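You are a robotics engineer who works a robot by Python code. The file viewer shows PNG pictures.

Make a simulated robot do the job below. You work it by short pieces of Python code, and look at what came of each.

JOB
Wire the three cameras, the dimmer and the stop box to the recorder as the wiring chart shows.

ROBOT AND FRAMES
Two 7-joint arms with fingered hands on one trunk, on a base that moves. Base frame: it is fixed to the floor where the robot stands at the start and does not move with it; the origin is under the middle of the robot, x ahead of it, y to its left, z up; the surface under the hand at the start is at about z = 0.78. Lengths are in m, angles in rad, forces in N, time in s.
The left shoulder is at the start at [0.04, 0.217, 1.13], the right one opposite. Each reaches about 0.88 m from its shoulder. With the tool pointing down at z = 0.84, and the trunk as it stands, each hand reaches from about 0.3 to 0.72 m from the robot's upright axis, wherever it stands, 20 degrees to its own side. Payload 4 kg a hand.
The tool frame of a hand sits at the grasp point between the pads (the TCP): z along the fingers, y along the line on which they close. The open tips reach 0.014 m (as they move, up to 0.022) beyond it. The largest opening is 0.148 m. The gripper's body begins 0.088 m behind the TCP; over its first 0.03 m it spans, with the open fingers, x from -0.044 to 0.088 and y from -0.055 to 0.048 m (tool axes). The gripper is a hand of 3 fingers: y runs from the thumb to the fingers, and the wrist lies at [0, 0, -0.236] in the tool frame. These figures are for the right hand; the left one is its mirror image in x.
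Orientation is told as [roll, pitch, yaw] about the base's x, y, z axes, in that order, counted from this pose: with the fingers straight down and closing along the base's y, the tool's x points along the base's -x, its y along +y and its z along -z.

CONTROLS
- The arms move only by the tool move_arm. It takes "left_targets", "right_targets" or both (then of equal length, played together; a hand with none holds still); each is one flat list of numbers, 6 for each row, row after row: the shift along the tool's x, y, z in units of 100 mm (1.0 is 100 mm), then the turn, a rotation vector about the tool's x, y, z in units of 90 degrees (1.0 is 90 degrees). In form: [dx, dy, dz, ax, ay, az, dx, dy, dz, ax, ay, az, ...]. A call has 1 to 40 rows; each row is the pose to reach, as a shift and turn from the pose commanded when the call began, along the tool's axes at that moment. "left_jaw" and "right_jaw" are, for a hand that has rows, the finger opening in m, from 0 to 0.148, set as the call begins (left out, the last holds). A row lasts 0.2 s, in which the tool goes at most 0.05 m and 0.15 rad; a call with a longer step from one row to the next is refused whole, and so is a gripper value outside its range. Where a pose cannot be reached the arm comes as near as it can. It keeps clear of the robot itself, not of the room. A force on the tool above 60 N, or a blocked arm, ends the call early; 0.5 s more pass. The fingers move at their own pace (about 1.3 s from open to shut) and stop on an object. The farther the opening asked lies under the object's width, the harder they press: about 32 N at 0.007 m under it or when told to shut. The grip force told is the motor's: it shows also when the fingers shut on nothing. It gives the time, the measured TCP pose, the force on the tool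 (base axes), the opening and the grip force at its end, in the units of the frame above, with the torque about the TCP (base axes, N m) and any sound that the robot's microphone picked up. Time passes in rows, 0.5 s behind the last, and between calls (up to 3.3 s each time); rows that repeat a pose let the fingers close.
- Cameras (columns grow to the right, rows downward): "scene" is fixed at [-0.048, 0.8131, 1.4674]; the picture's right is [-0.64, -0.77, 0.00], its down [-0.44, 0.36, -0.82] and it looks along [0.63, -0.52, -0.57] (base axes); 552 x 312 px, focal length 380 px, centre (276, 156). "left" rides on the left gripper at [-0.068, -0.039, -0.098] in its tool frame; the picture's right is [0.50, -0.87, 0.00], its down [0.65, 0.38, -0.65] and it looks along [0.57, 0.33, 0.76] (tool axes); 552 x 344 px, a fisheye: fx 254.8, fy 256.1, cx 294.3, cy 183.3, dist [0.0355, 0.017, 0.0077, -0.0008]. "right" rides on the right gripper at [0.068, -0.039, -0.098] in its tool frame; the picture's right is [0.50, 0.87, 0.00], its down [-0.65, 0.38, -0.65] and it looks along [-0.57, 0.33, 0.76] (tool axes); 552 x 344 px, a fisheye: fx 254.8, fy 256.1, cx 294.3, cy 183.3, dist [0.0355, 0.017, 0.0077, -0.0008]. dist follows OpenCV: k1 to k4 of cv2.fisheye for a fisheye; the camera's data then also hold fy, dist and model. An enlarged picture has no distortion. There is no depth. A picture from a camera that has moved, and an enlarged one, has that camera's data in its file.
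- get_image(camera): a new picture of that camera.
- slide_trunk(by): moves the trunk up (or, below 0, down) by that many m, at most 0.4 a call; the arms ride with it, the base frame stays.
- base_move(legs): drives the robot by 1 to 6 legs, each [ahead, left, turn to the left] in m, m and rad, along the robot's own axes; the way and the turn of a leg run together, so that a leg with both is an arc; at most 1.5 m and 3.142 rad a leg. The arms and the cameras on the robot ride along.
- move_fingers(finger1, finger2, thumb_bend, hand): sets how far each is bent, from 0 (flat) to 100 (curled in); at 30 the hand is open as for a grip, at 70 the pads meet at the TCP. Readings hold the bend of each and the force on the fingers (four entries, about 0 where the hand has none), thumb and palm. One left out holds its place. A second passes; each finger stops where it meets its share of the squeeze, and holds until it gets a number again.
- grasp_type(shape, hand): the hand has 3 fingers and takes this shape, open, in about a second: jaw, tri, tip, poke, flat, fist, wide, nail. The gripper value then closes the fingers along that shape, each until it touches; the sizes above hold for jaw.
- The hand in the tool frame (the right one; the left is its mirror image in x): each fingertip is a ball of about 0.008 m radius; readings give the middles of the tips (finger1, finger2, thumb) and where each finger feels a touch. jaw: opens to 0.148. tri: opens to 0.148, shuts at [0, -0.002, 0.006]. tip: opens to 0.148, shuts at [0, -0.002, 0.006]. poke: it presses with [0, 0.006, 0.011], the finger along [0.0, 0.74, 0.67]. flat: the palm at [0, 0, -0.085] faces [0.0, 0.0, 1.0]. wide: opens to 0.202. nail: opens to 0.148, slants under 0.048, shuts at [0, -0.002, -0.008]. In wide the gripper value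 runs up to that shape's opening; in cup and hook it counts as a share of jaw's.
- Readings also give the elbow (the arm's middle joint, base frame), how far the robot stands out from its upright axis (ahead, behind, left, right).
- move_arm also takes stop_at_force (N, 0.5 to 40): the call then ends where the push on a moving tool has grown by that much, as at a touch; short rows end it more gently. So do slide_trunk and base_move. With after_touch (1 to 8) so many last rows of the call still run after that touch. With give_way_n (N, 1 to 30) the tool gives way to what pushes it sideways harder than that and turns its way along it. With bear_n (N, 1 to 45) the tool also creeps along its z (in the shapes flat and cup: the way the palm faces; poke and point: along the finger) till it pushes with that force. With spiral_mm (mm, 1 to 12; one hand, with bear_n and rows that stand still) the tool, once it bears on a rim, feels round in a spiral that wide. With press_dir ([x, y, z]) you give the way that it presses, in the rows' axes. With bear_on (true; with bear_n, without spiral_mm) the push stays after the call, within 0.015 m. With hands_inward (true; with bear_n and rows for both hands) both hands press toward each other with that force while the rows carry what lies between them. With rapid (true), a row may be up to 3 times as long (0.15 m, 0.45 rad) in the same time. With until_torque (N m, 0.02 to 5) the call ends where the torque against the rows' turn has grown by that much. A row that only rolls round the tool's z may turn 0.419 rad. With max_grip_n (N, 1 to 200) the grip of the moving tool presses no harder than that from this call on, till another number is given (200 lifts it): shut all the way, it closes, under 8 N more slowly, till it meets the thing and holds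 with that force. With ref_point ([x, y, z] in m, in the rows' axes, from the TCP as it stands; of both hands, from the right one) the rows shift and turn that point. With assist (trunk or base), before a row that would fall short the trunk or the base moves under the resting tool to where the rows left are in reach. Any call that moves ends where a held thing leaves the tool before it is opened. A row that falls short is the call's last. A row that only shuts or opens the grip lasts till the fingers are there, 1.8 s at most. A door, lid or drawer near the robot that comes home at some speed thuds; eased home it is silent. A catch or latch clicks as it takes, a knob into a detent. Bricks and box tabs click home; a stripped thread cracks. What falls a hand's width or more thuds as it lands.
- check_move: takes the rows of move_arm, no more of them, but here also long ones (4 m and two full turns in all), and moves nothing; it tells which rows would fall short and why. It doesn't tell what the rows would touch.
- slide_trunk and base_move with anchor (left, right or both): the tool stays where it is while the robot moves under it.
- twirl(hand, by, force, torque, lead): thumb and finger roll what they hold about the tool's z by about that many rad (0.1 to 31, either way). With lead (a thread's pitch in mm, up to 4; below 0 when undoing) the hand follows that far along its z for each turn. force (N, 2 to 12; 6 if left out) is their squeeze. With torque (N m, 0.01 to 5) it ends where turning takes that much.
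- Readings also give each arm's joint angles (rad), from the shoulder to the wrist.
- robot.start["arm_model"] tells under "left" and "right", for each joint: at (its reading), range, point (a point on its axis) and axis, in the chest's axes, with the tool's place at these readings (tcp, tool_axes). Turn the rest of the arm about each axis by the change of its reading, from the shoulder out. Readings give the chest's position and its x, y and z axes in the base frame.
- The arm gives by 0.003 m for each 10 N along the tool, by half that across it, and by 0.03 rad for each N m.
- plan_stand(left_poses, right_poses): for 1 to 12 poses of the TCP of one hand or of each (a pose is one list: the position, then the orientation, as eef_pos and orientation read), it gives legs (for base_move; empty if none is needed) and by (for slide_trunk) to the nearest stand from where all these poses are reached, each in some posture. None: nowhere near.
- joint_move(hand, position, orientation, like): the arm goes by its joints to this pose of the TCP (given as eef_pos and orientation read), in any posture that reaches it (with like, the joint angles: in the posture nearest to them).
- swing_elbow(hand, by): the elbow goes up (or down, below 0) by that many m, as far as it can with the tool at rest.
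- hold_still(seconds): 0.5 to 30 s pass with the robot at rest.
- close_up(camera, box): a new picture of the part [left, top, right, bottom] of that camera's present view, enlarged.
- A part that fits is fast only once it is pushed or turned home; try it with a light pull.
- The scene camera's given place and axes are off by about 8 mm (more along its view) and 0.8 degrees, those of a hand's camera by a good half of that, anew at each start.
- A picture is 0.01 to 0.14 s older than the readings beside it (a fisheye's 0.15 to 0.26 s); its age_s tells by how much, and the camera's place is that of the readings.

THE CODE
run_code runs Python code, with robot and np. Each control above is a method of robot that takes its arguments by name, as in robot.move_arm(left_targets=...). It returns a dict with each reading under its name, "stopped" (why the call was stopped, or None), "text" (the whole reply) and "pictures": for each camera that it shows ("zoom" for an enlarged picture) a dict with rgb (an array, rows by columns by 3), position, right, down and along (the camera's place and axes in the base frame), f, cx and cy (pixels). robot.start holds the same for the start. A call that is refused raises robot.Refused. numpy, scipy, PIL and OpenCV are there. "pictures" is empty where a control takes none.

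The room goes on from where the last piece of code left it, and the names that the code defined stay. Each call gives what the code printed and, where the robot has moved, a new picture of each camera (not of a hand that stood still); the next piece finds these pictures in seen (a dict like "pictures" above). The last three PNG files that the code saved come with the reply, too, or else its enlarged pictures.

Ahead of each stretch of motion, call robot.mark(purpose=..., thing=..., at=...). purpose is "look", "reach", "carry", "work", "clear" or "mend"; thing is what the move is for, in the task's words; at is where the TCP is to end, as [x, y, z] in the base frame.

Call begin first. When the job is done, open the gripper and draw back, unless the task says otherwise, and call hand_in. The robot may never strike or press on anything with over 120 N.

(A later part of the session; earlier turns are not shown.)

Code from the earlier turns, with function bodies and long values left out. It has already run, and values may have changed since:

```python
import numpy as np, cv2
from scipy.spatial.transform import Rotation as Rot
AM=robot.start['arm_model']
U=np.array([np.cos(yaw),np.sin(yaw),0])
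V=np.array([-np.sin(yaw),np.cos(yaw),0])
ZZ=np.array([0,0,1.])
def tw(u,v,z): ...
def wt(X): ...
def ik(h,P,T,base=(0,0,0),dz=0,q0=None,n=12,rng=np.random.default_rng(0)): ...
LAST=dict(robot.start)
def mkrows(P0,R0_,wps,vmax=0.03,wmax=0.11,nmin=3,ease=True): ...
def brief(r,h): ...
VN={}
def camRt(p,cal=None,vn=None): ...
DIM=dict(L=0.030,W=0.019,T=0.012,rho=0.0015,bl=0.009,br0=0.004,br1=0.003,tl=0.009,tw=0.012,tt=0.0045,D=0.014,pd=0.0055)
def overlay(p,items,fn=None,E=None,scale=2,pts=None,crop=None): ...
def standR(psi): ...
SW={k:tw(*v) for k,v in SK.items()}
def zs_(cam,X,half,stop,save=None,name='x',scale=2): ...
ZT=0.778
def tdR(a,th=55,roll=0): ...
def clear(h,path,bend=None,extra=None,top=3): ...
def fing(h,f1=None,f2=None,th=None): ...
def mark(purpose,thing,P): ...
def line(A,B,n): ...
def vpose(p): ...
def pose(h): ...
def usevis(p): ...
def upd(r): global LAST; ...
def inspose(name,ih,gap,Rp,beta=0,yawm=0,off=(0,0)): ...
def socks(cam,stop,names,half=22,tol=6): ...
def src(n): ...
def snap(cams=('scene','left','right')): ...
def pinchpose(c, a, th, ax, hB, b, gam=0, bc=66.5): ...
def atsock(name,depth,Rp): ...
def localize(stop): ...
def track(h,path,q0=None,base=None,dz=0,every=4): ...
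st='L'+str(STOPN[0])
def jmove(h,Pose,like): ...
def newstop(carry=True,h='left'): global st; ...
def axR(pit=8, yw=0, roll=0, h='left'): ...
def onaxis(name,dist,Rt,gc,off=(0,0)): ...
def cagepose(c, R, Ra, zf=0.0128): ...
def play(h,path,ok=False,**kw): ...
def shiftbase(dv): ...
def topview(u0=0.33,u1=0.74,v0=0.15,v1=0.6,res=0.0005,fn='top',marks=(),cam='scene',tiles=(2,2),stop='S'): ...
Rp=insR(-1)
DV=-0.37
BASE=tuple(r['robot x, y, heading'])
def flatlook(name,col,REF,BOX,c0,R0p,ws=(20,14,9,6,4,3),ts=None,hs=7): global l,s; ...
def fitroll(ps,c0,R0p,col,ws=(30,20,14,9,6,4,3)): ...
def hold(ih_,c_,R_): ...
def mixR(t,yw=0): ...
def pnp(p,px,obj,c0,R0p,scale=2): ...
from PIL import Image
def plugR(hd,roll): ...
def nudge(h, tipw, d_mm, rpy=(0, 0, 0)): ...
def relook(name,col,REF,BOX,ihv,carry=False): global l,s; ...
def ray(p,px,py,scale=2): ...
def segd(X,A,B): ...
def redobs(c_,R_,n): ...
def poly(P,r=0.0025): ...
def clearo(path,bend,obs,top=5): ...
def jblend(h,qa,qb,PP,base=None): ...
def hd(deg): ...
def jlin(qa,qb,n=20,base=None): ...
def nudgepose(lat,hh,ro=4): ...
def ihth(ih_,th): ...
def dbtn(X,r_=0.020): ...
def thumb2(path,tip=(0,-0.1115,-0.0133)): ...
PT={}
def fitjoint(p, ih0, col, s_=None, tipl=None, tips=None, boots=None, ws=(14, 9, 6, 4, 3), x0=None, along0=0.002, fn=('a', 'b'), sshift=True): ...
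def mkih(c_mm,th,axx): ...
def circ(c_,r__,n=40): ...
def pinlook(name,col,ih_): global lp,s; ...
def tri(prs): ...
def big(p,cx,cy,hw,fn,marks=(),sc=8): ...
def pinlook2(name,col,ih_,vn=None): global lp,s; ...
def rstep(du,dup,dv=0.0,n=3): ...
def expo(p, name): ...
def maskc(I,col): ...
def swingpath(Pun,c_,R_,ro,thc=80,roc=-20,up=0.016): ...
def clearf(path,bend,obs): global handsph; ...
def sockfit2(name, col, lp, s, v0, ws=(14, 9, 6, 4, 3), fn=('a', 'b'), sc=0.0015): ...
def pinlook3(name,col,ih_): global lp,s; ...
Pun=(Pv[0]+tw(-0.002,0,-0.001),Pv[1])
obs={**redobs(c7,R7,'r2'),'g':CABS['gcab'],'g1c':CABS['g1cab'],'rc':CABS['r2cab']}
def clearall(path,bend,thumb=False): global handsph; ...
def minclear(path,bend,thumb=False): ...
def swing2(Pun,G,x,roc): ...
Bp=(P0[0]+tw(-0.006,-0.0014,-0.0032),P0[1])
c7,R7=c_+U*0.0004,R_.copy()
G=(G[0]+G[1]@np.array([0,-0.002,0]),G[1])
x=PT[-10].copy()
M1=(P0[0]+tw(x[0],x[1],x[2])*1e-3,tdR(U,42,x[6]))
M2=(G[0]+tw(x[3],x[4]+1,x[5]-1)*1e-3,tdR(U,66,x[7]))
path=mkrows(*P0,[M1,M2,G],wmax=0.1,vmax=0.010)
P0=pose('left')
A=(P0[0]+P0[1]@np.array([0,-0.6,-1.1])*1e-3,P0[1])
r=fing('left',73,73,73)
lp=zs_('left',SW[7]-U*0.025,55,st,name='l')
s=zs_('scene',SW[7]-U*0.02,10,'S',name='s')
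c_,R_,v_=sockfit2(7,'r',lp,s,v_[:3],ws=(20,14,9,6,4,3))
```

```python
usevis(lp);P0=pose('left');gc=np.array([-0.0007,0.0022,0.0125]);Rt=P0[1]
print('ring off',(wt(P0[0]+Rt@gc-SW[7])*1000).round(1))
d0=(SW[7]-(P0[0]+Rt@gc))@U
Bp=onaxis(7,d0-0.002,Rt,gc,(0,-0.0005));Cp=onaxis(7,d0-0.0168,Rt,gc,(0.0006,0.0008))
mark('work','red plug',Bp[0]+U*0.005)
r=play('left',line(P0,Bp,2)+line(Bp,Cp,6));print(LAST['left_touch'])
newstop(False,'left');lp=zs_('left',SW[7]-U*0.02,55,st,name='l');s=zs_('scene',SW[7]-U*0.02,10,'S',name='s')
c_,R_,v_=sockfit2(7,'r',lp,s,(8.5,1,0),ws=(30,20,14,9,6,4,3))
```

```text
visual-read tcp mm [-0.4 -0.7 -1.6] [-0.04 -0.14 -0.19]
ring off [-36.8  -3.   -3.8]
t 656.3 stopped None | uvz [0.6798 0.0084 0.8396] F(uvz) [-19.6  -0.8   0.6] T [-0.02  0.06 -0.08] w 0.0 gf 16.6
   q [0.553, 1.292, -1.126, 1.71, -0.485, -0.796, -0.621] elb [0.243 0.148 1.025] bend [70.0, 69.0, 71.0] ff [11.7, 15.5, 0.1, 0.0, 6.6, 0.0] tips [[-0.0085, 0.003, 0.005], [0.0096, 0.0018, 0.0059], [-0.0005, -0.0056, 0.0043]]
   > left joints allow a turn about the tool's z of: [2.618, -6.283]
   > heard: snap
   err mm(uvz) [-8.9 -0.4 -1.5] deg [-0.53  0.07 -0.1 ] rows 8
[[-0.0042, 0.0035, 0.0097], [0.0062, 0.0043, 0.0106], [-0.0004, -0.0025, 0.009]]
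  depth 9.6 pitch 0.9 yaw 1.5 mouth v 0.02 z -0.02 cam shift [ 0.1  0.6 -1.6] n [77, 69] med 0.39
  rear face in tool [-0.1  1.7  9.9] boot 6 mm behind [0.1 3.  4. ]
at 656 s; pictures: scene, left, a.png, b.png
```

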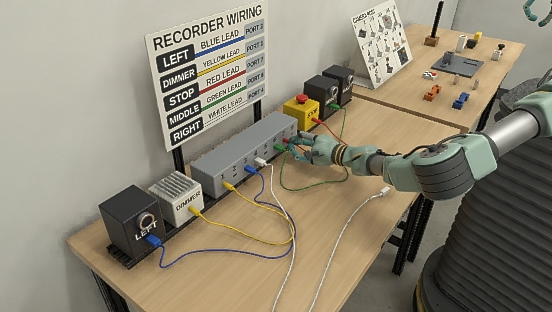

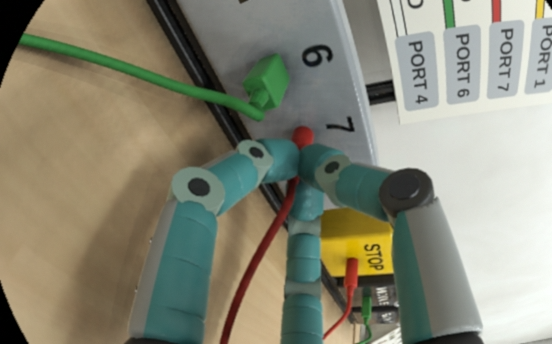

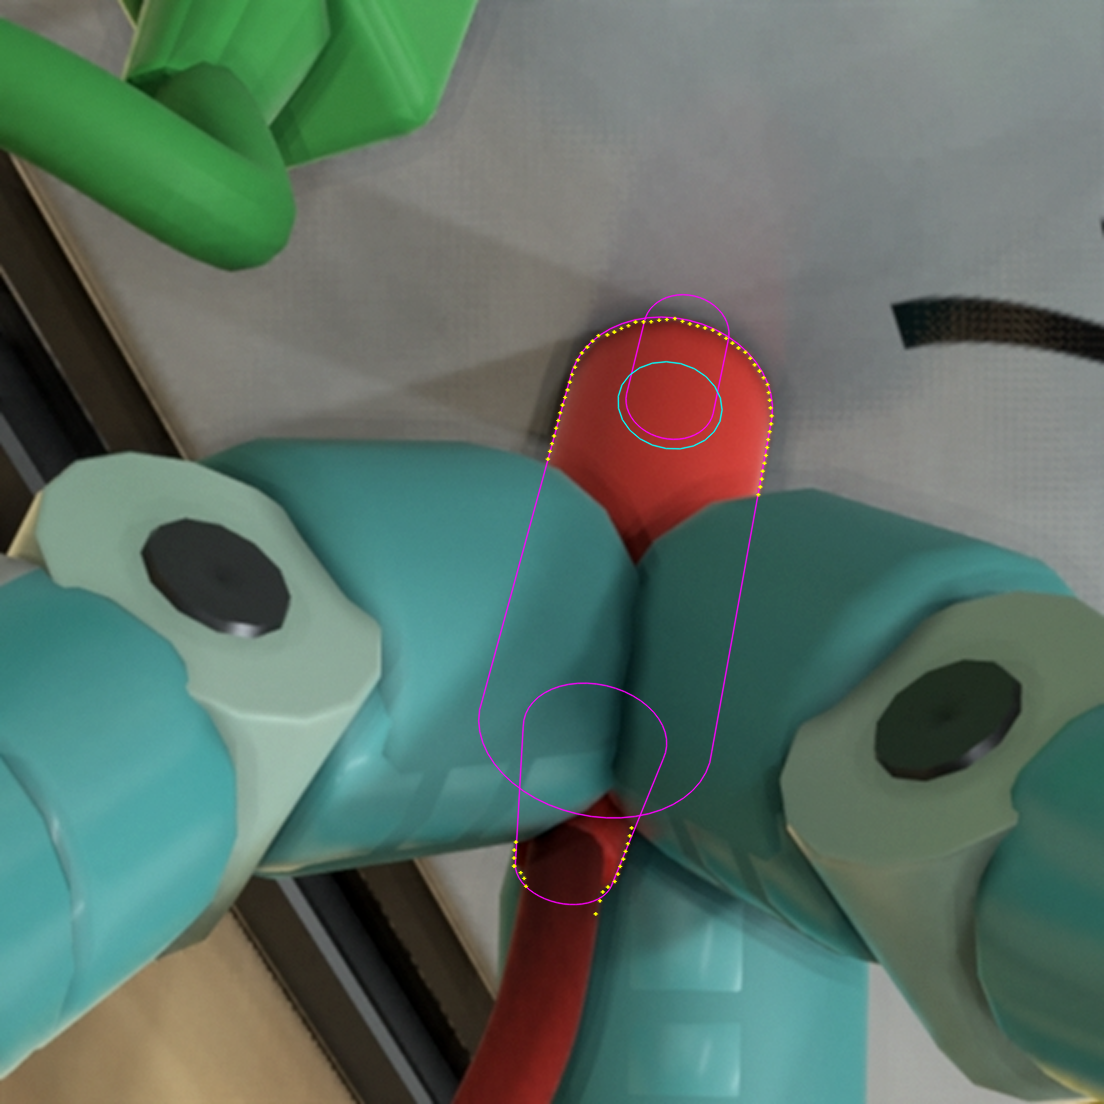

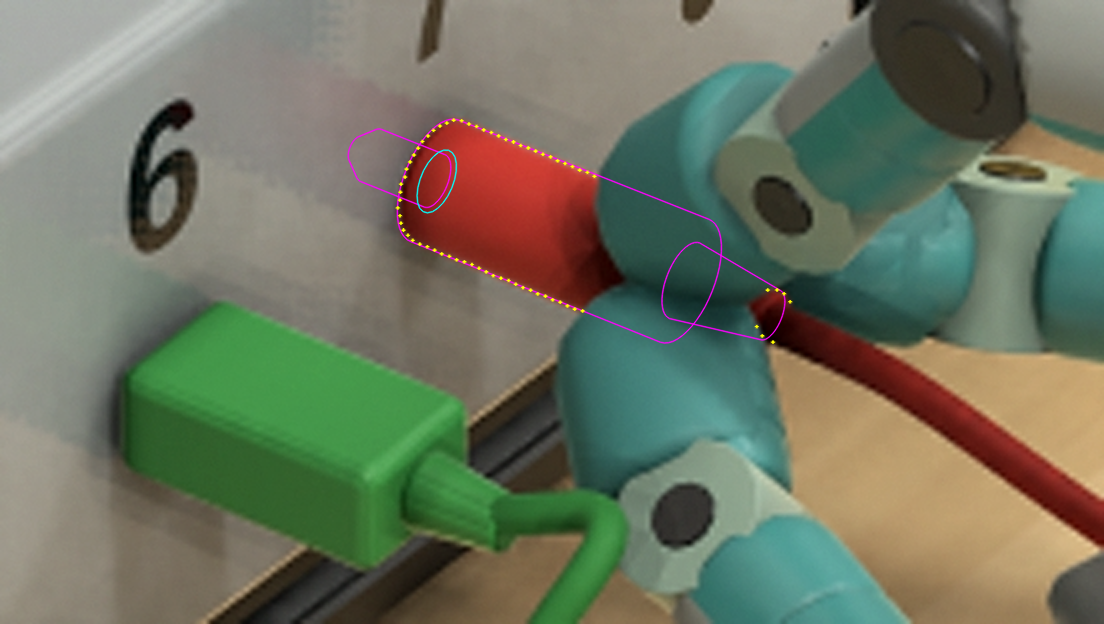

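```python
c7,R7=c_.copy(),R_.copy();lp7=lp
cW=tw(0.390,-0.008,ZT+0.0089);aW=hd(-99)
snap();topview(0.30,0.76,-0.45,0.62,0.001,'a',tiles=(2,4))
for dv in (-0.37,-0.30,-0.24,-0.18):
    base=shiftbase(dv) if dv!=-0.37 else BASE
    for gam in (3,):
        Pw=pinchpose(cW,aW,52,-0.005,0.0105,63.5,gam=gam,bc=67)
        ss=ik('left',*Pw,base,0,n=40,rng=np.random.default_rng(1))
        for sg_ in (1,-1):
            s2=sorted([s_ for s_ in ss if np.sign(s_[0][5])==sg_],key=lambda s_:-s_[2])[:2]
            print(dv,sg_,[(s_[0].round(2).tolist(),wt(s_[1]).round(2).tolist(),round(float(s_[2]),2)) for s_ in s2])
print(np.array(AM['left']['range']).round(2).tolist())
```

```text
-0.37 1 [([-0.38, 1.25, 0.18, 1.48, -1.53, 1.84, -2.41], [0.16, 0.18, 1.02], 0.6), ([-0.46, 1.43, -0.0, 1.48, -1.2, 1.6, -2.46], [0.18, 0.18, 1.07], 0.54)]
-0.37 -1 [([1.6, 0.54, 2.26, 1.48, -1.22, -2.16, 0.48], [0.43, -0.04, 1.12], 0.31), ([-1.0, 2.03, -0.3, 1.48, -2.51, -1.36, 0.77], [0.31, 0.12, 1.19], 0.16)]
-0.3 1 [([-0.26, 1.1, 0.19, 1.69, -1.7, 1.82, -2.14], [0.15, 0.22, 0.97], 0.82), ([-0.31, 1.32, -0.01, 1.69, -1.36, 1.52, -2.15], [0.17, 0.25, 1.03], 0.82)]
-0.3 -1 [([1.64, 0.37, 2.29, 1.7, -1.2, -2.07, 0.37], [0.45, -0.03, 1.13], 0.28), ([-0.31, 1.3, -0.0, 1.69, 2.67, -1.53, 1.89], [0.17, 0.25, 1.03], 0.2)]
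-0.24 1 [([-0.09, 0.81, 0.28, 1.84, -2.11, 2.15, -2.05], [0.16, 0.22, 0.88], 0.67), ([-0.16, 1.11, 0.02, 1.84, -1.64, 1.62, -1.91], [0.17, 0.28, 0.97], 0.67)]
-0.24 -1 [([-0.15, 1.23, -0.12, 1.84, 2.51, -1.44, 2.06], [0.18, 0.29, 1.0], 0.36), ([-0.05, 1.35, -0.34, 1.84, 2.57, -1.29, 1.91], [0.2, 0.3, 1.04], 0.29)]
-0.18 1 [([-0.0, 0.71, 0.19, 1.95, -2.19, 2.12, -1.89], [0.17, 0.25, 0.86], 0.56), ([0.97, 1.39, -1.53, 1.95, -1.06, 0.92, -1.83], [0.25, 0.35, 1.08], 0.56)]
-0.18 -1 [([-0.0, 1.09, -0.19, 1.95, 2.33, -1.46, 2.29], [0.19, 0.33, 0.96], 0.53), ([0.12, 1.24, -0.45, 1.95, 2.38, -1.24, 2.13], [0.21, 0.34, 1.0], 0.49)]
[[-1.15, 2.97], [-0.4, 2.57], [-2.57, 2.57], [0.03, 2.51], [-2.86, 2.86], [-2.86, 2.86], [-3.0, 3.0]]
at 656 s; pictures: a.png
```

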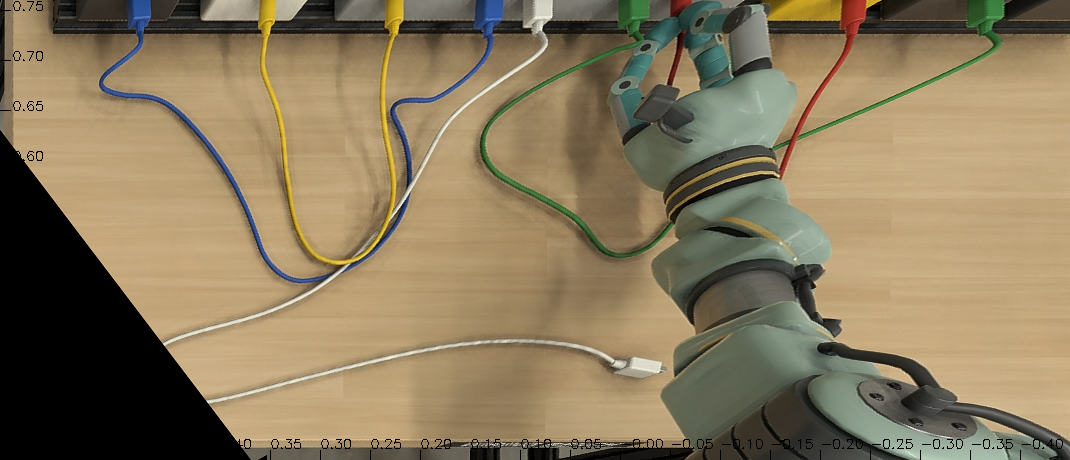

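```python
Pv=vpose(lp7);Pun=(Pv[0]-U*0.002,Pv[1]);qW=np.array([-0.38,1.25,0.18,1.48,-1.53,1.84,-2.41])
Pw=pinchpose(cW,aW,52,-0.005,0.0105,63.5,gam=3,bc=67)
def jinfo(qa,qb,base,bend,ihx=None):
    J=jlin(qa,qb,20,base);zs=[p[0][2] for p in J];A_,B_=J[0][0],J[-1][0]
    tot=sum(np.linalg.norm(Rot.from_matrix(a_[1].T@b_[1]).as_rotvec()) for a_,b_ in zip(J,J[1:]))
    print('  zmin %.3f zmax %.3f ends %.3f %.3f'%(min(zs),max(zs),zs[0],zs[-1]),'umax %.3f'%max(wt(p[0])[0] for p in J),'off line %.3f'%segd(np.array([p[0] for p in J]),A_,B_).max(),'turn %.0f'%np.degrees(tot));clear('left',J,bend)
    for p in J[::4]: print('     ',wt(p[0]).round(3),'z',wt(p[1][:,2]).round(2),'y',wt(p[1][:,1]).round(2),'' if ihx is None else ('plug ax',wt(p[1]@ihx[1][:,0]).round(2)))
    return J
for A3 in [(tw(0.60,0.0,0.89),tdR(hd(-12),68,-5)),(tw(0.56,-0.005,0.90),tdR(hd(-25),62,0))]:
    path=mkrows(*Pun,[(Pun[0]-U*0.017+ZZ*0.012,tdR(U,78,-10)),A3],wmax=0.11,vmax=0.025);q3=track('left',path,every=40)
    for hh in (0.075,):
        Hv=(Pw[0]+ZZ*hh,Pw[1]);qH=ik('left',*Hv,BASE,0,q0=qW,n=1)[0][0];print(qH.round(2));J=jinfo(q3,qH,BASE,[62,62,62])
```

```text
4 [ 0.54  1.62 -1.13  2.02 -0.36 -0.52 -0.88] elb [0.19 0.18 1.13] m 0.50 dq 0.09
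[-0.52  1.27  0.5   1.59 -1.59  2.   -2.31]
  zmin 0.863 zmax 0.890 ends 0.890 0.876 umax 0.602 off line 0.114 turn 95
   clearance mm: [('table', np.float64(59.6), 'f2tip', 15), ('rec', np.float64(99.3), 'thtip', 1), ('stop', np.float64(110.6), 'thtip', 3)]
      [0.6  0.   0.89] z [ 0.9  -0.22 -0.37] y [-0.38 -0.   -0.92] 
      [ 0.593 -0.078  0.889] z [ 0.73 -0.54 -0.41] y [-0.32  0.26 -0.91] 
      [ 0.558 -0.112  0.881] z [ 0.49 -0.73 -0.48] y [-0.16  0.47 -0.87] 
      [ 0.509 -0.103  0.869] z [ 0.23 -0.79 -0.56] y [ 0.01  0.58 -0.81] 
      [ 0.453 -0.06   0.863] z [ 0.01 -0.78 -0.62] y [ 0.12  0.62 -0.77] 
      [ 0.391 -0.003  0.876] z [-0.16 -0.77 -0.62] y [ 0.13  0.6  -0.79] 
    7 [ 0.54  1.75 -1.14  2.04 -0.65 -0.21 -0.86] elb [0.17 0.19 1.17] m 0.48 dq 0.08
[-0.52  1.27  0.5   1.59 -1.59  2.   -2.31]
  zmin 0.860 zmax 0.900 ends 0.900 0.876 umax 0.560 off line 0.095 turn 81
   clearance mm: [('table', np.float64(57.0), 'f2tip', 14), ('rec', np.float64(140.4), 'f1tip', 2), ('stop', np.float64(150.1), 'thtip', 3)]
      [ 0.56  -0.005  0.9  ] z [ 0.8  -0.37 -0.47] y [-0.43  0.2  -0.88] 
      [ 0.551 -0.068  0.884] z [ 0.59 -0.59 -0.56] y [-0.32  0.46 -0.83] 
      [ 0.524 -0.095  0.871] z [ 0.35 -0.7  -0.63] y [-0.15  0.62 -0.77] 
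      [ 0.488 -0.086  0.861] z [ 0.14 -0.73 -0.67] y [ 0.02  0.68 -0.74] 
      [ 0.444 -0.051  0.861] z [-0.04 -0.74 -0.67] y [ 0.12  0.66 -0.74] 
      [ 0.391 -0.003  0.876] z [-0.16 -0.77 -0.62] y [ 0.13  0.6  -0.79]
at 656 s; pictures: none, as the robot has not moved
```

```python
ihN=(np.array([0,0.0022,0.0123]),np.array([[-0.0176,0.0449,0.9988],[-0.6065,-0.7947,0.025],[0.7949,-0.6054,0.0412]]))
def basedv(dv): p=V*(dv-DV);return (BASE[0]+p[0],BASE[1]+p[1],BASE[2])
for dv in (-0.49,-0.53,-0.57):
    base=basedv(dv);Pi=inspose('RIGHT',ihN,0.005,Rp,2.0);G=cagepose(*atsock('RIGHT',0.005,Rp),axR(7,0),0.0135)
    for nm,P_,q0 in(('ins',Pi,[0.94,0.25,-1.43,1.27,0.5,-2.44,-1.96]),('ins',Pi,[0.81,0.23,-1.17,1.3,0.18,-2.3,-2.23]),('cage',G,[0.98,0.73,-1.6,1.86,0.05,-1.7,-2.36])):
        print(dv,nm,[(s_[0].round(2).tolist(),wt(s_[1]).round(2).tolist(),round(float(s_[2]),2)) for s_ in ik('left',*P_,base,0,q0=np.array(q0),n=1)])
base=basedv(-0.53)
Lw=(Pw[0]+tw(0.02,-0.02,0.10),Pw[1]);qL=ik('left',*Lw,BASE,0,q0=qH,n=1)[0][0];print(qL.round(2))
for E,q0 in ((hold(ihN,tw(0.635,-0.385,0.895),plugR(-15,-15)),[0.95,0.5,-1.4,1.7,0.3,-2.2,-2.2]),(hold(ihN,tw(0.61,-0.37,0.90),plugR(-35,-50)),[0.7,0.8,-1.0,2.0,0.4,-1.6,-2.3])):
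    qE=ik('left',*E,base,0,q0=np.array(q0),n=1)[0][0];print(qE.round(2));J=jinfo(qL,qE,base,[66,67,100],ihN)
```

```text
-0.49 ins [([0.95, 0.25, -1.43, 1.26, 0.51, -2.43, -1.97], [0.39, -0.3, 0.92], 0.43)]
-0.49 ins [([0.82, 0.22, -1.18, 1.26, 0.17, -2.28, -2.22], [0.37, -0.3, 0.89], 0.58)]
-0.49 cage [([0.97, 0.7, -1.61, 1.8, 0.03, -1.68, -2.35], [0.38, -0.14, 0.96], 0.66)]
-0.53 ins [([0.93, 0.36, -1.43, 1.37, 0.51, -2.43, -1.97], [0.39, -0.3, 0.92], 0.43)]
-0.53 ins [([0.79, 0.33, -1.18, 1.37, 0.18, -2.27, -2.23], [0.36, -0.3, 0.89], 0.59)]
-0.53 cage [([0.97, 0.8, -1.64, 1.83, -0.02, -1.62, -2.32], [0.37, -0.15, 0.97], 0.68)]
-0.57 ins [([0.93, 0.46, -1.44, 1.45, 0.51, -2.4, -1.97], [0.39, -0.3, 0.93], 0.46)]
-0.57 ins [([0.77, 0.43, -1.17, 1.45, 0.19, -2.25, -2.24], [0.36, -0.3, 0.89], 0.62)]
-0.57 cage [([0.98, 0.89, -1.66, 1.85, -0.07, -1.55, -2.3], [0.35, -0.16, 0.99], 0.66)]
[-0.4   1.33  0.4   1.61 -1.52  1.95 -2.21]
[ 0.78  0.61 -1.17  2.03  0.44 -2.37 -2.13]
  zmin 0.866 zmax 0.917 ends 0.901 0.898 umax 0.692 off line 0.093 turn 156
   clearance mm: [('MIDlens', np.float64(5.4), 'f1dist', 12), ('MID', np.float64(10.0), 'f1tip', 13), ('RIGHT', np.float64(17.6), 'f2tip', 14)]
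      [ 0.411 -0.183  0.901] z [-0.16 -0.77 -0.62] y [ 0.13  0.6  -0.79] ('plug ax', array([-0.19, -0.98, -0.01]))
      [ 0.529 -0.265  0.887] z [ 0.33 -0.87 -0.36] y [ 0.41  0.48 -0.77] ('plug ax', array([ 0.03, -0.98,  0.19]))
      [ 0.635 -0.308  0.915] z [ 0.75 -0.66 -0.04] y [ 0.4   0.5  -0.77] ('plug ax', array([ 0.36, -0.82,  0.45]))
      [ 0.689 -0.324  0.901] z [ 0.97 -0.25 -0.03] y [ 0.12  0.56 -0.82] ('plug ax', array([ 0.7 , -0.53,  0.49]))
      [ 0.675 -0.354  0.867] z [ 0.97  0.1  -0.22] y [-0.23  0.7  -0.68] ('plug ax', array([ 0.91, -0.33,  0.25]))
      [ 0.625 -0.391  0.898] z [ 0.92  0.35 -0.2 ] y [-0.39  0.89 -0.23] ('plug ax', array([ 0.97, -0.26, -0.  ]))
[ 0.72  1.04 -0.92  2.3   0.68 -1.54 -2.25]
  zmin 0.901 zmax 1.019 ends 0.901 0.907 umax 0.644 off line 0.114 turn 132
   clearance mm: [('RIGHTlens', np.float64(66.9), 'f1tip', 17), ('RIGHT', np.float64(71.1), 'f1tip', 17), ('MID', np.float64(79.2), 'f1tip', 17)]
      [ 0.411 -0.183  0.901] z [-0.16 -0.77 -0.62] y [ 0.13  0.6  -0.79] ('plug ax', array([-0.19, -0.98, -0.01]))
      [ 0.495 -0.279  0.933] z [ 0.17 -0.92 -0.36] y [ 0.45  0.4  -0.8 ] ('plug ax', array([-0.12, -0.97,  0.2 ]))
      [ 0.571 -0.338  0.997] z [ 0.5  -0.87 -0.02] y [ 0.53  0.32 -0.79] ('plug ax', array([ 0.09, -0.88,  0.47]))
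      [ 0.628 -0.356  1.017] z [ 0.77 -0.63  0.07] y [ 0.37  0.35 -0.86] ('plug ax', array([ 0.4 , -0.7 ,  0.59]))
      [ 0.642 -0.366  0.97 ] z [ 0.91 -0.39 -0.16] y [ 0.05  0.48 -0.87] ('plug ax', array([ 0.7 , -0.59,  0.41]))
      [ 0.6   -0.37   0.907] z [ 0.86 -0.16 -0.49] y [-0.21  0.75 -0.62] ('plug ax', array([ 0.82, -0.57, -0.  ]))
at 656 s; pictures: none, as the robot has not moved
```

```python
P0=pose('left');Bp=(P0[0]+tw(-0.0105,-0.0003,-0.0012),P0[1])
mark('clear','red plug',Bp[0])
r=play('left',line(P0,Bp,2))
r=fing('left',63,63,63)
Pun=pose('left');A3=(tw(0.56,-0.005,0.90),tdR(hd(-25),62,0))
path=mkrows(*Pun,[(Pun[0]+tw(-0.02,-0.003,0.010),tdR(U,78,-10)),(tw(0.62,0.0,0.872),tdR(hd(-8),72,-7)),A3],wmax=0.11,vmax=0.025)
obs.update(redobs(c7,R7,'r2'));print({k:round(v*1000,1) for k,v in minclear(path,[63,63,63],True).items()})
mark('clear','red plug',A3[0])
r=play('left',path,max_grip_n=200)
q3=np.array(LAST['left_joint angles']);Hv=(Pw[0]+ZZ*0.045,Pw[1]);qH=ik('left',*Hv,BASE,0,q0=qW,n=1)[0][0];print(qH.round(2));J=jinfo(q3,qH,BASE,[63,63,63])
```

```text
t 657.2 stopped None | uvz [0.6792 0.0068 0.8383] F(uvz) [-0.4  1.2  0.4] T [ 0.    0.02 -0.03] w 0.0 gf 8.8
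   q [0.539, 1.3, -1.121, 1.731, -0.487, -0.822, -0.609] elb [0.242 0.147 1.025] bend [70.0, 69.0, 71.0] ff [7.1, 7.9, 0.1, 0.1, 2.3, 0.1] tips [[-0.0076, 0.0033, 0.0046], [0.0096, 0.0018, 0.0059], [-0.0005, -0.0056, 0.0043]]
   > left joints allow a turn about the tool's z of: [2.618, -6.283]
   err mm(uvz) [ 9.9 -1.3 -0.1] deg [ 0.49 -0.17 -0.03] rows 2
t 658.4 stopped None | uvz [0.6787 0.0067 0.8385] F(uvz) [-0.1  0.1  0.1] T [ 0.01 -0.01  0.03] w 0.0211 gf 0.1
   q [0.539, 1.299, -1.119, 1.731, -0.487, -0.824, -0.609] elb [0.24  0.15  1.026] bend [63.0, 63.0, 63.0] ff [0.0, 0.0, 0.0, 0.0, 0.0, 0.0] tips [[-0.0184, 0.0096, 0.0056], [0.0185, 0.01, 0.0058], [0.0003, -0.0209, 0.006]]
{'r2': np.float64(11.0), 'r2ends': np.float64(8.0), 'g': np.float64(42.0), 'g1c': np.float64(9.8), 'rc': np.float64(2.8), 'g1': np.float64(14.6)}
t 660.6 stopped None | uvz [ 0.5629 -0.0037  0.9006] F(uvz) [ 0.3  0.2 -0.1] T [ 0.01 -0.   -0.04] w 0.0211 gf 0.2
   q [0.572, 1.761, -1.15, 2.04, -0.621, -0.192, -0.895] elb [0.162 0.187 1.168] bend [63.0, 63.0, 63.0] ff [0.1, 0.1, 0.0, 0.0, 0.1, 0.1] tips [[-0.0184, 0.0096, 0.0056], [0.0182, 0.0096, 0.0065], [0.0003, -0.0209, 0.006]]
   > left joints allow a turn about the tool's z of: [3.665, -5.934]
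   err mm(uvz) [2.1 2.4 0.4] deg [ 0.05 -0.07  0.12] rows 8
[-0.49  1.27  0.39  1.55 -1.55  1.92 -2.34]
  zmin 0.840 zmax 0.909 ends 0.909 0.846 umax 0.561 off line 0.091 turn 81
   clearance mm: [('table', np.float64(38.2), 'f2tip', 16), ('rec', np.float64(139.8), 'f1tip', 2), ('stop', np.float64(151.6), 'thtip', 3)]
      [ 0.561 -0.003  0.909] z [ 0.8  -0.37 -0.46] y [-0.42  0.2  -0.89] 
      [ 0.552 -0.062  0.887] z [ 0.6  -0.58 -0.56] y [-0.32  0.47 -0.83] 
      [ 0.526 -0.087  0.865] z [ 0.36 -0.69 -0.63] y [-0.14  0.63 -0.77] 
      [ 0.49  -0.08   0.848] z [ 0.15 -0.73 -0.67] y [ 0.02  0.68 -0.73] 
      [ 0.445 -0.049  0.84 ] z [-0.03 -0.74 -0.67] y [ 0.12  0.66 -0.74] 
      [ 0.391 -0.003  0.846] z [-0.16 -0.77 -0.62] y [ 0.13  0.6  -0.79]
at 661 s; pictures: scene, left
```

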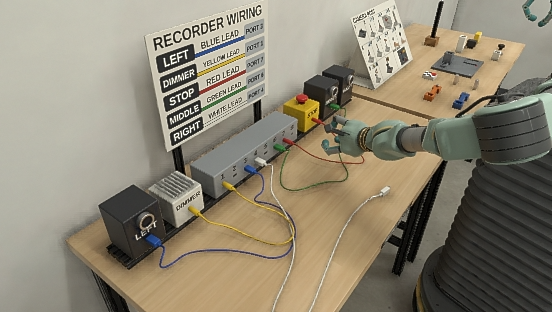

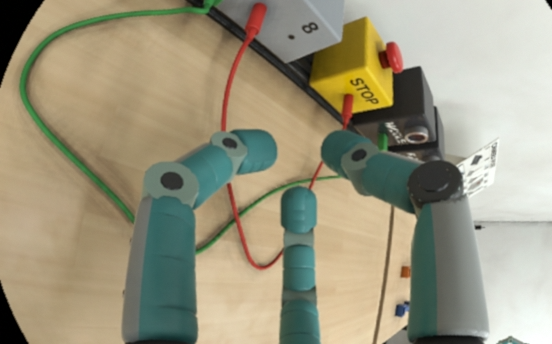

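```python
J=jinfo(np.array(LAST['left_joints'] if 'left_joints' in LAST else [0.572,1.761,-1.15,2.04,-0.621,-0.192,-0.895]),qH,BASE,(63,63,63)) if False else None
print([k for k in LAST.keys()])
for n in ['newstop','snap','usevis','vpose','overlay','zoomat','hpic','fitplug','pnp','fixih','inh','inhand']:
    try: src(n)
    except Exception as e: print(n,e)
mark('reach','white plug',Hv[0]); r=jmove('left',Hv,qH)
r=fing('left',63.5,63.5,100)
```

```text
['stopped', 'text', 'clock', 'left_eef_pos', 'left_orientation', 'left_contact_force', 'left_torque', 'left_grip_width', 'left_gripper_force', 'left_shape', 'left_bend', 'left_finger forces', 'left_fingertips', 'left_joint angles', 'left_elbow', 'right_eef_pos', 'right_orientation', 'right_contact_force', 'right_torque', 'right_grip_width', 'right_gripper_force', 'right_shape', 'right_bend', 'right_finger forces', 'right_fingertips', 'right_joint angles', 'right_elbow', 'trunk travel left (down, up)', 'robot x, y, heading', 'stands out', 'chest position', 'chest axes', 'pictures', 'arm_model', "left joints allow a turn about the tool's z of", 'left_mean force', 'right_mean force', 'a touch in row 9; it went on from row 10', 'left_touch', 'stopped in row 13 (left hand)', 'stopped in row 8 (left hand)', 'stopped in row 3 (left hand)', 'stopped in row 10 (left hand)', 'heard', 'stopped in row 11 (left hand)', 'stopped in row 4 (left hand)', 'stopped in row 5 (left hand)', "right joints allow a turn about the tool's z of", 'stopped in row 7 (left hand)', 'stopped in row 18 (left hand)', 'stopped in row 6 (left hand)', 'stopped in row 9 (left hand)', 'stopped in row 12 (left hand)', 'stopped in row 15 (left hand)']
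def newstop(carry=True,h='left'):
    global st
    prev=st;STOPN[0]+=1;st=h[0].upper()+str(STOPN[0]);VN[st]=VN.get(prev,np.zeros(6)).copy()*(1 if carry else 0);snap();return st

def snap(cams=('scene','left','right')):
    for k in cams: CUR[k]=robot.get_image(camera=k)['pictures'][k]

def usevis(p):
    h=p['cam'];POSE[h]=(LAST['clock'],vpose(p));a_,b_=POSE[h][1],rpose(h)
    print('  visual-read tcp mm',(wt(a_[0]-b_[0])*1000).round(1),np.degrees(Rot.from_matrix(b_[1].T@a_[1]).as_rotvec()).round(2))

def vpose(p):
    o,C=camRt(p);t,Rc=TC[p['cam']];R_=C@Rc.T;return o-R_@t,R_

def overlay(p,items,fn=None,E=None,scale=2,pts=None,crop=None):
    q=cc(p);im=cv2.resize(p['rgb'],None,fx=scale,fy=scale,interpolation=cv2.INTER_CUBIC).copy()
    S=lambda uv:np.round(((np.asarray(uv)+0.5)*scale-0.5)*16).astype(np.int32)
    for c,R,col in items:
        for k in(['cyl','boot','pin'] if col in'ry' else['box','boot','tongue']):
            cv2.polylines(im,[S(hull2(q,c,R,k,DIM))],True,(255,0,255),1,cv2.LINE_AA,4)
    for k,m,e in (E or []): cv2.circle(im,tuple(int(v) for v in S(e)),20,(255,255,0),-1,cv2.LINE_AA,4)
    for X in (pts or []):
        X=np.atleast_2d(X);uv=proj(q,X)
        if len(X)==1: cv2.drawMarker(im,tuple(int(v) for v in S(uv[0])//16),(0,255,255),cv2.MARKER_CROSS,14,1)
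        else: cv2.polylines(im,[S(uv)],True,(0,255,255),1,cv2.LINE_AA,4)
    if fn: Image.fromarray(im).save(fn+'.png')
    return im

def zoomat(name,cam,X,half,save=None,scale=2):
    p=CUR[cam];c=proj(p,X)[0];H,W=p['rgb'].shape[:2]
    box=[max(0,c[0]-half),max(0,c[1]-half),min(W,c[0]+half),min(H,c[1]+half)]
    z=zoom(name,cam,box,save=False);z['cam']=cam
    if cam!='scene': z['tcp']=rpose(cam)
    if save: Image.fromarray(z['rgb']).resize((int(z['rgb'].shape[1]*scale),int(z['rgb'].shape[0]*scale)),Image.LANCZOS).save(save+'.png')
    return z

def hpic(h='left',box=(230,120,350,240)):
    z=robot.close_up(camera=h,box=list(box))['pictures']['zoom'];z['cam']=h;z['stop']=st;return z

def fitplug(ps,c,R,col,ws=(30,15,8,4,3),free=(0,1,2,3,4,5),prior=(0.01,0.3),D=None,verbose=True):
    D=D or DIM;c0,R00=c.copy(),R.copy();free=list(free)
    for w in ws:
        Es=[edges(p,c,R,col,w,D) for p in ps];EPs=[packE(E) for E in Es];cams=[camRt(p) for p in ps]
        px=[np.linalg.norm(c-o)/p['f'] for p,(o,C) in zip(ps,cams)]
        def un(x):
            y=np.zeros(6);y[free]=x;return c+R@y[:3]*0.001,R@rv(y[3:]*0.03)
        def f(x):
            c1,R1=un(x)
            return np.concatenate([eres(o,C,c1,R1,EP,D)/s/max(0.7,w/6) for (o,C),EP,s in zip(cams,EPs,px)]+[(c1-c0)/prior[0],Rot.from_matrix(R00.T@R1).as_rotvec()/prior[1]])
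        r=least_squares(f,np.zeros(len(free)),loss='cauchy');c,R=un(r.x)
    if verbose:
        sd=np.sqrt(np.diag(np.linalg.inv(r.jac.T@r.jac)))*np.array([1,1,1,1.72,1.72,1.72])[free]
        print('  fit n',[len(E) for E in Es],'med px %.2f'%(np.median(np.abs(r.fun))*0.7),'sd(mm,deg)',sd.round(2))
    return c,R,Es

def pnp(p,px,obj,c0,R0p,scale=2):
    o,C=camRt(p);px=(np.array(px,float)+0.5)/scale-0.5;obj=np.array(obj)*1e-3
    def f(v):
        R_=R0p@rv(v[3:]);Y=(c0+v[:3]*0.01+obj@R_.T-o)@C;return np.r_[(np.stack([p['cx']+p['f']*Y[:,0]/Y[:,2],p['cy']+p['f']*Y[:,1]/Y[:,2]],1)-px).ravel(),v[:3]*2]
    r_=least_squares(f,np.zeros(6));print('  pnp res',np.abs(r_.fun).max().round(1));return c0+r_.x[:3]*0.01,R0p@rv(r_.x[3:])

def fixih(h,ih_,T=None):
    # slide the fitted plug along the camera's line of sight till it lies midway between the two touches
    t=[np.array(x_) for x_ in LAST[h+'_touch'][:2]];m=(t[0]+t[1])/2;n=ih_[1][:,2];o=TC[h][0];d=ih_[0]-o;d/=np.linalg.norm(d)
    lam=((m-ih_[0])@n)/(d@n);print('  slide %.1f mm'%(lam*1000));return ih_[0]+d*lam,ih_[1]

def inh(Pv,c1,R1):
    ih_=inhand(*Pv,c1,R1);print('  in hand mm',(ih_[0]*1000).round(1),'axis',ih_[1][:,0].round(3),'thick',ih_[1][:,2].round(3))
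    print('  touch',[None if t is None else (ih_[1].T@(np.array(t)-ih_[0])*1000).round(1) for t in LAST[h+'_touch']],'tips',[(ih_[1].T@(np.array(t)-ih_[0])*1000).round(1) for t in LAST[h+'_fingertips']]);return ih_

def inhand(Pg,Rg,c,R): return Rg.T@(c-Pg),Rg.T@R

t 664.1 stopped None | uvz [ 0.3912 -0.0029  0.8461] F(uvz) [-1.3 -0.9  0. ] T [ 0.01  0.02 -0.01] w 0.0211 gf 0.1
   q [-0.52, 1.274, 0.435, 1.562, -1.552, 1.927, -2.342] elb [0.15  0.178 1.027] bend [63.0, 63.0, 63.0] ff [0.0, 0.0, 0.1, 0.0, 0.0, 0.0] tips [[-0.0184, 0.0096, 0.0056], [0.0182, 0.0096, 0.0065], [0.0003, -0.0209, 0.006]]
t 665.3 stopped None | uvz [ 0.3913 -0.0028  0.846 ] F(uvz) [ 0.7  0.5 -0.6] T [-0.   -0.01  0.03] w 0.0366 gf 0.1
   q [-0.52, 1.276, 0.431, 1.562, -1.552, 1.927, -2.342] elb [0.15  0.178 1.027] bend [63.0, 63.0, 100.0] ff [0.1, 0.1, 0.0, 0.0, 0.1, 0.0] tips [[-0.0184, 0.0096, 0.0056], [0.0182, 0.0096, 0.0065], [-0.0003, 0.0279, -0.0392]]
at 665 s; pictures: scene, left
```

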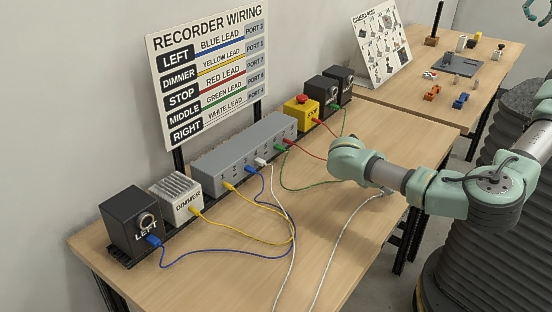

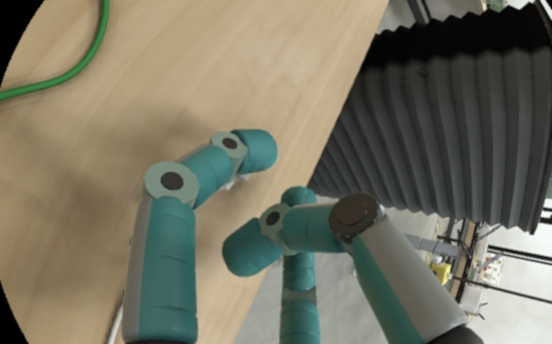

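```python
newstop()
print(wt(cW))
zl=zs_('left',cW,60,st,name='a');zsn=zs_('scene',cW,25,st,name='b')
RW=standR(np.arctan2(aW[1],aW[0]))
overlay(zl,[(cW,RW,'w')],'a',scale=2);overlay(zsn,[(cW,RW,'w')],'b',scale=2)
Image.fromarray(cv2.resize(zl['rgb'],None,fx=2,fy=2,interpolation=cv2.INTER_CUBIC)).save('c.png')
```

```text
[ 0.39   -0.008   0.7873]
at 665 s; pictures: a.png, b.png, c.png
```

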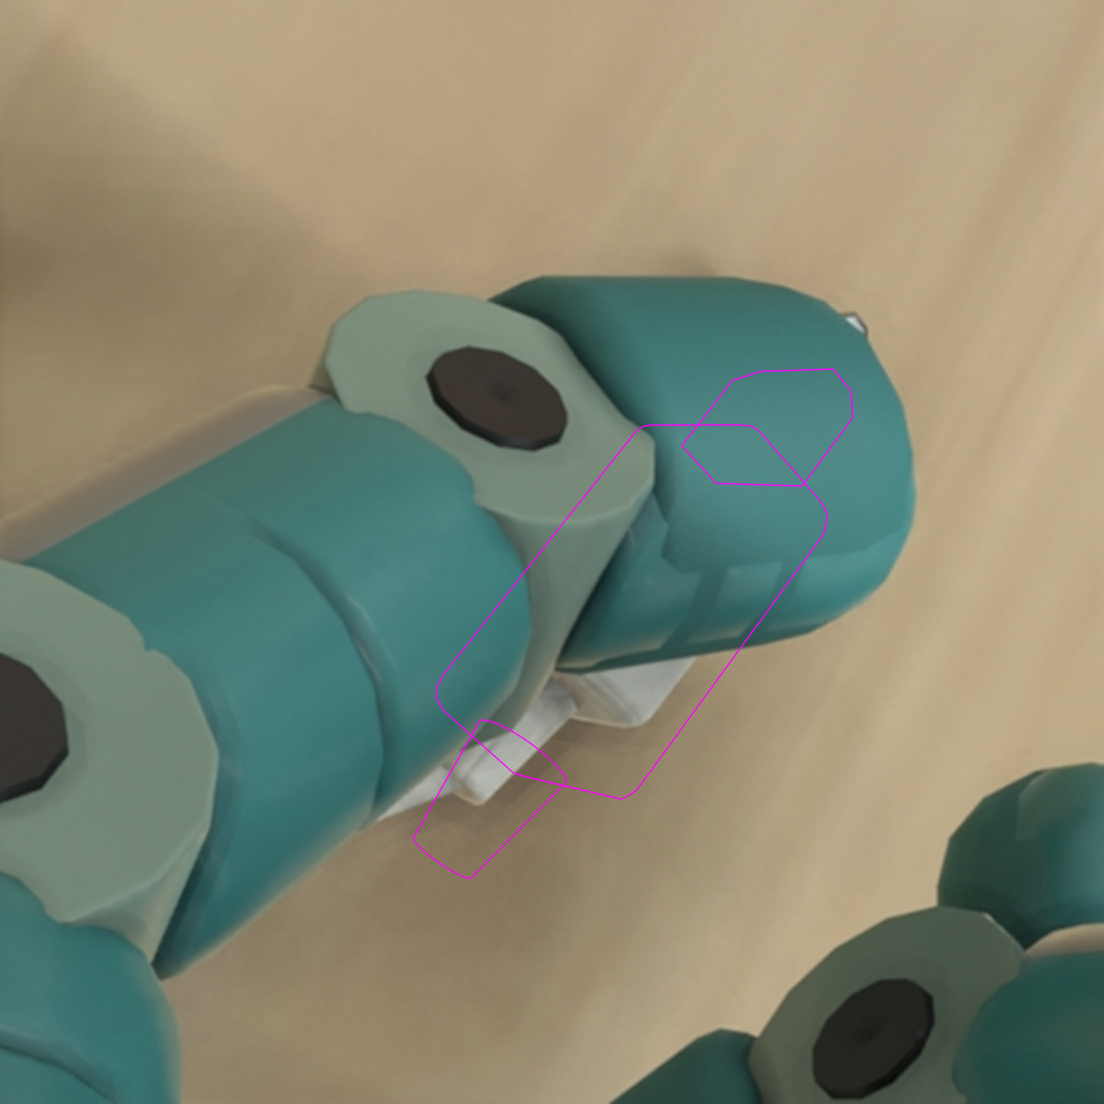

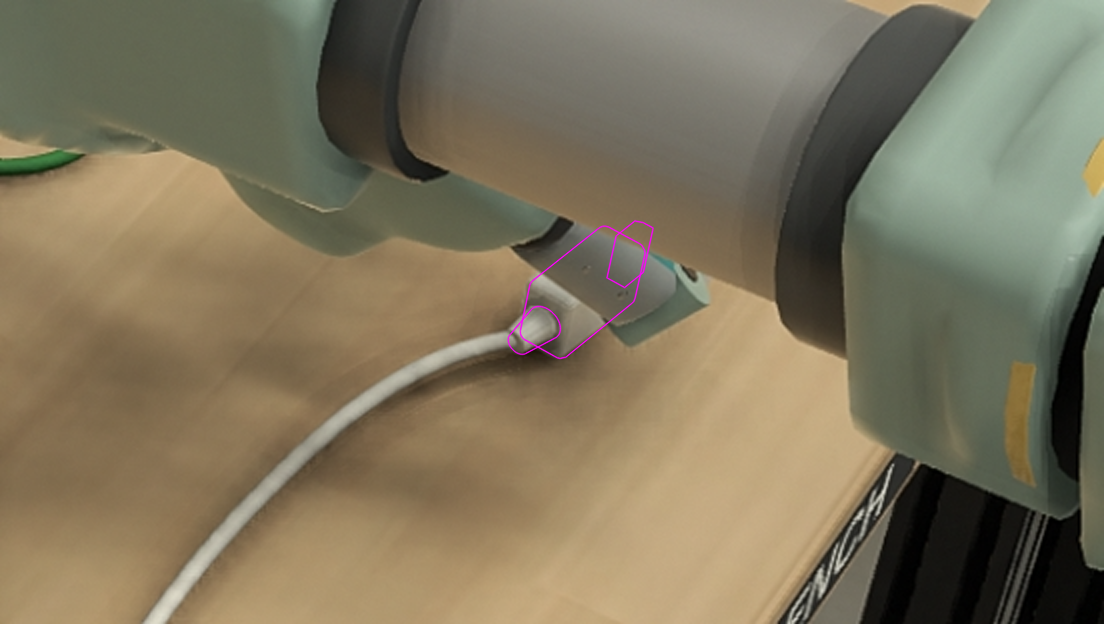

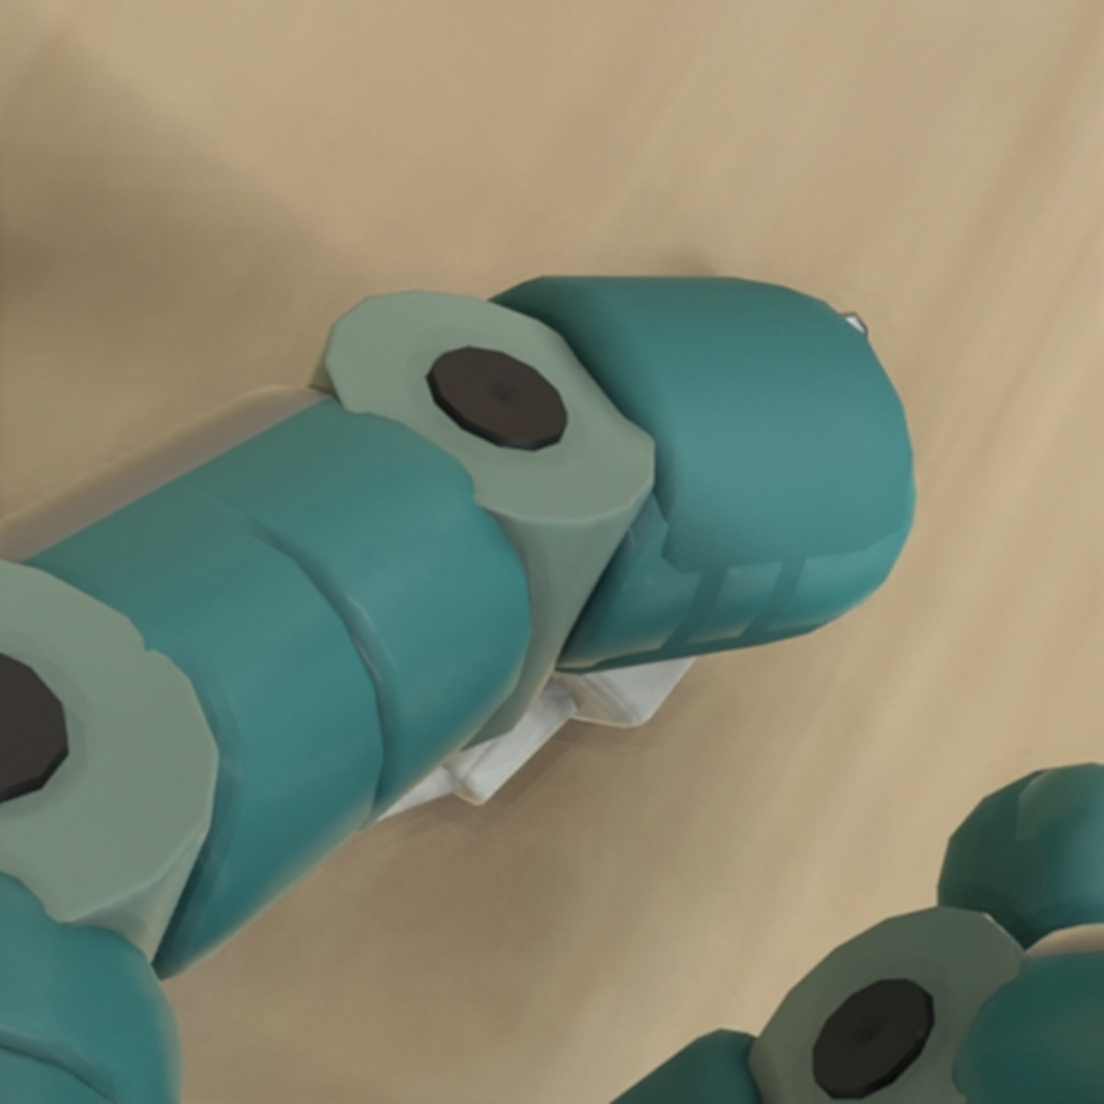

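```python
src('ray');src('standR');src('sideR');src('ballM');print(DIM)
def onz(p,px,z,scale=2):
    o,C=camRt(p);q=(np.array(px,float)+0.5)/scale-0.5;d=C@np.array([(q[0]-p['cx'])/p['f'],(q[1]-p['cy'])/p['f'],1]);return o+d*(z-o[2])/d[2]
d1=onz(zl,(640,727),ZT)-onz(zl,(625,798),ZT);d2=onz(zl,(865,331),ZT+0.013)-onz(zl,(853,392),ZT+0.013)
print(wt(d1)*1000,wt(d2)*1000)
cW1=cW+(d1+d2)/2
print(wt(cW1))
overlay(zl,[(cW1,RW,'w')],'a',scale=2);overlay(zsn,[(cW1,RW,'w')],'b',scale=2)
print(VN[st])
```

```text
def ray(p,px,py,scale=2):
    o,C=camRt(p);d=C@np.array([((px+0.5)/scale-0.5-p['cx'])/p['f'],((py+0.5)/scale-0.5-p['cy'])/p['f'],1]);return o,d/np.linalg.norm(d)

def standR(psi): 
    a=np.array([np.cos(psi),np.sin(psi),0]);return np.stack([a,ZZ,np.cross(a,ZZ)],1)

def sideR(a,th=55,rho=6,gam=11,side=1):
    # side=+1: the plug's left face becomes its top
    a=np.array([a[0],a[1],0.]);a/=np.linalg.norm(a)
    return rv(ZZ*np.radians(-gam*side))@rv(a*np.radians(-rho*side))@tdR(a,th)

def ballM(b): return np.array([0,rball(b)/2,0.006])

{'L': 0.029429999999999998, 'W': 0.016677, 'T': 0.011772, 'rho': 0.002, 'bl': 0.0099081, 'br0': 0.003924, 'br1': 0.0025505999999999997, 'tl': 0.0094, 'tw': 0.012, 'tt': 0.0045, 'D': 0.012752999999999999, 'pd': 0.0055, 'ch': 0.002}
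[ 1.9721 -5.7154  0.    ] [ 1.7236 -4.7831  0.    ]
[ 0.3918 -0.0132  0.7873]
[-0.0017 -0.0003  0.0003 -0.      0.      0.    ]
at 665 s; pictures: a.png, b.png
```

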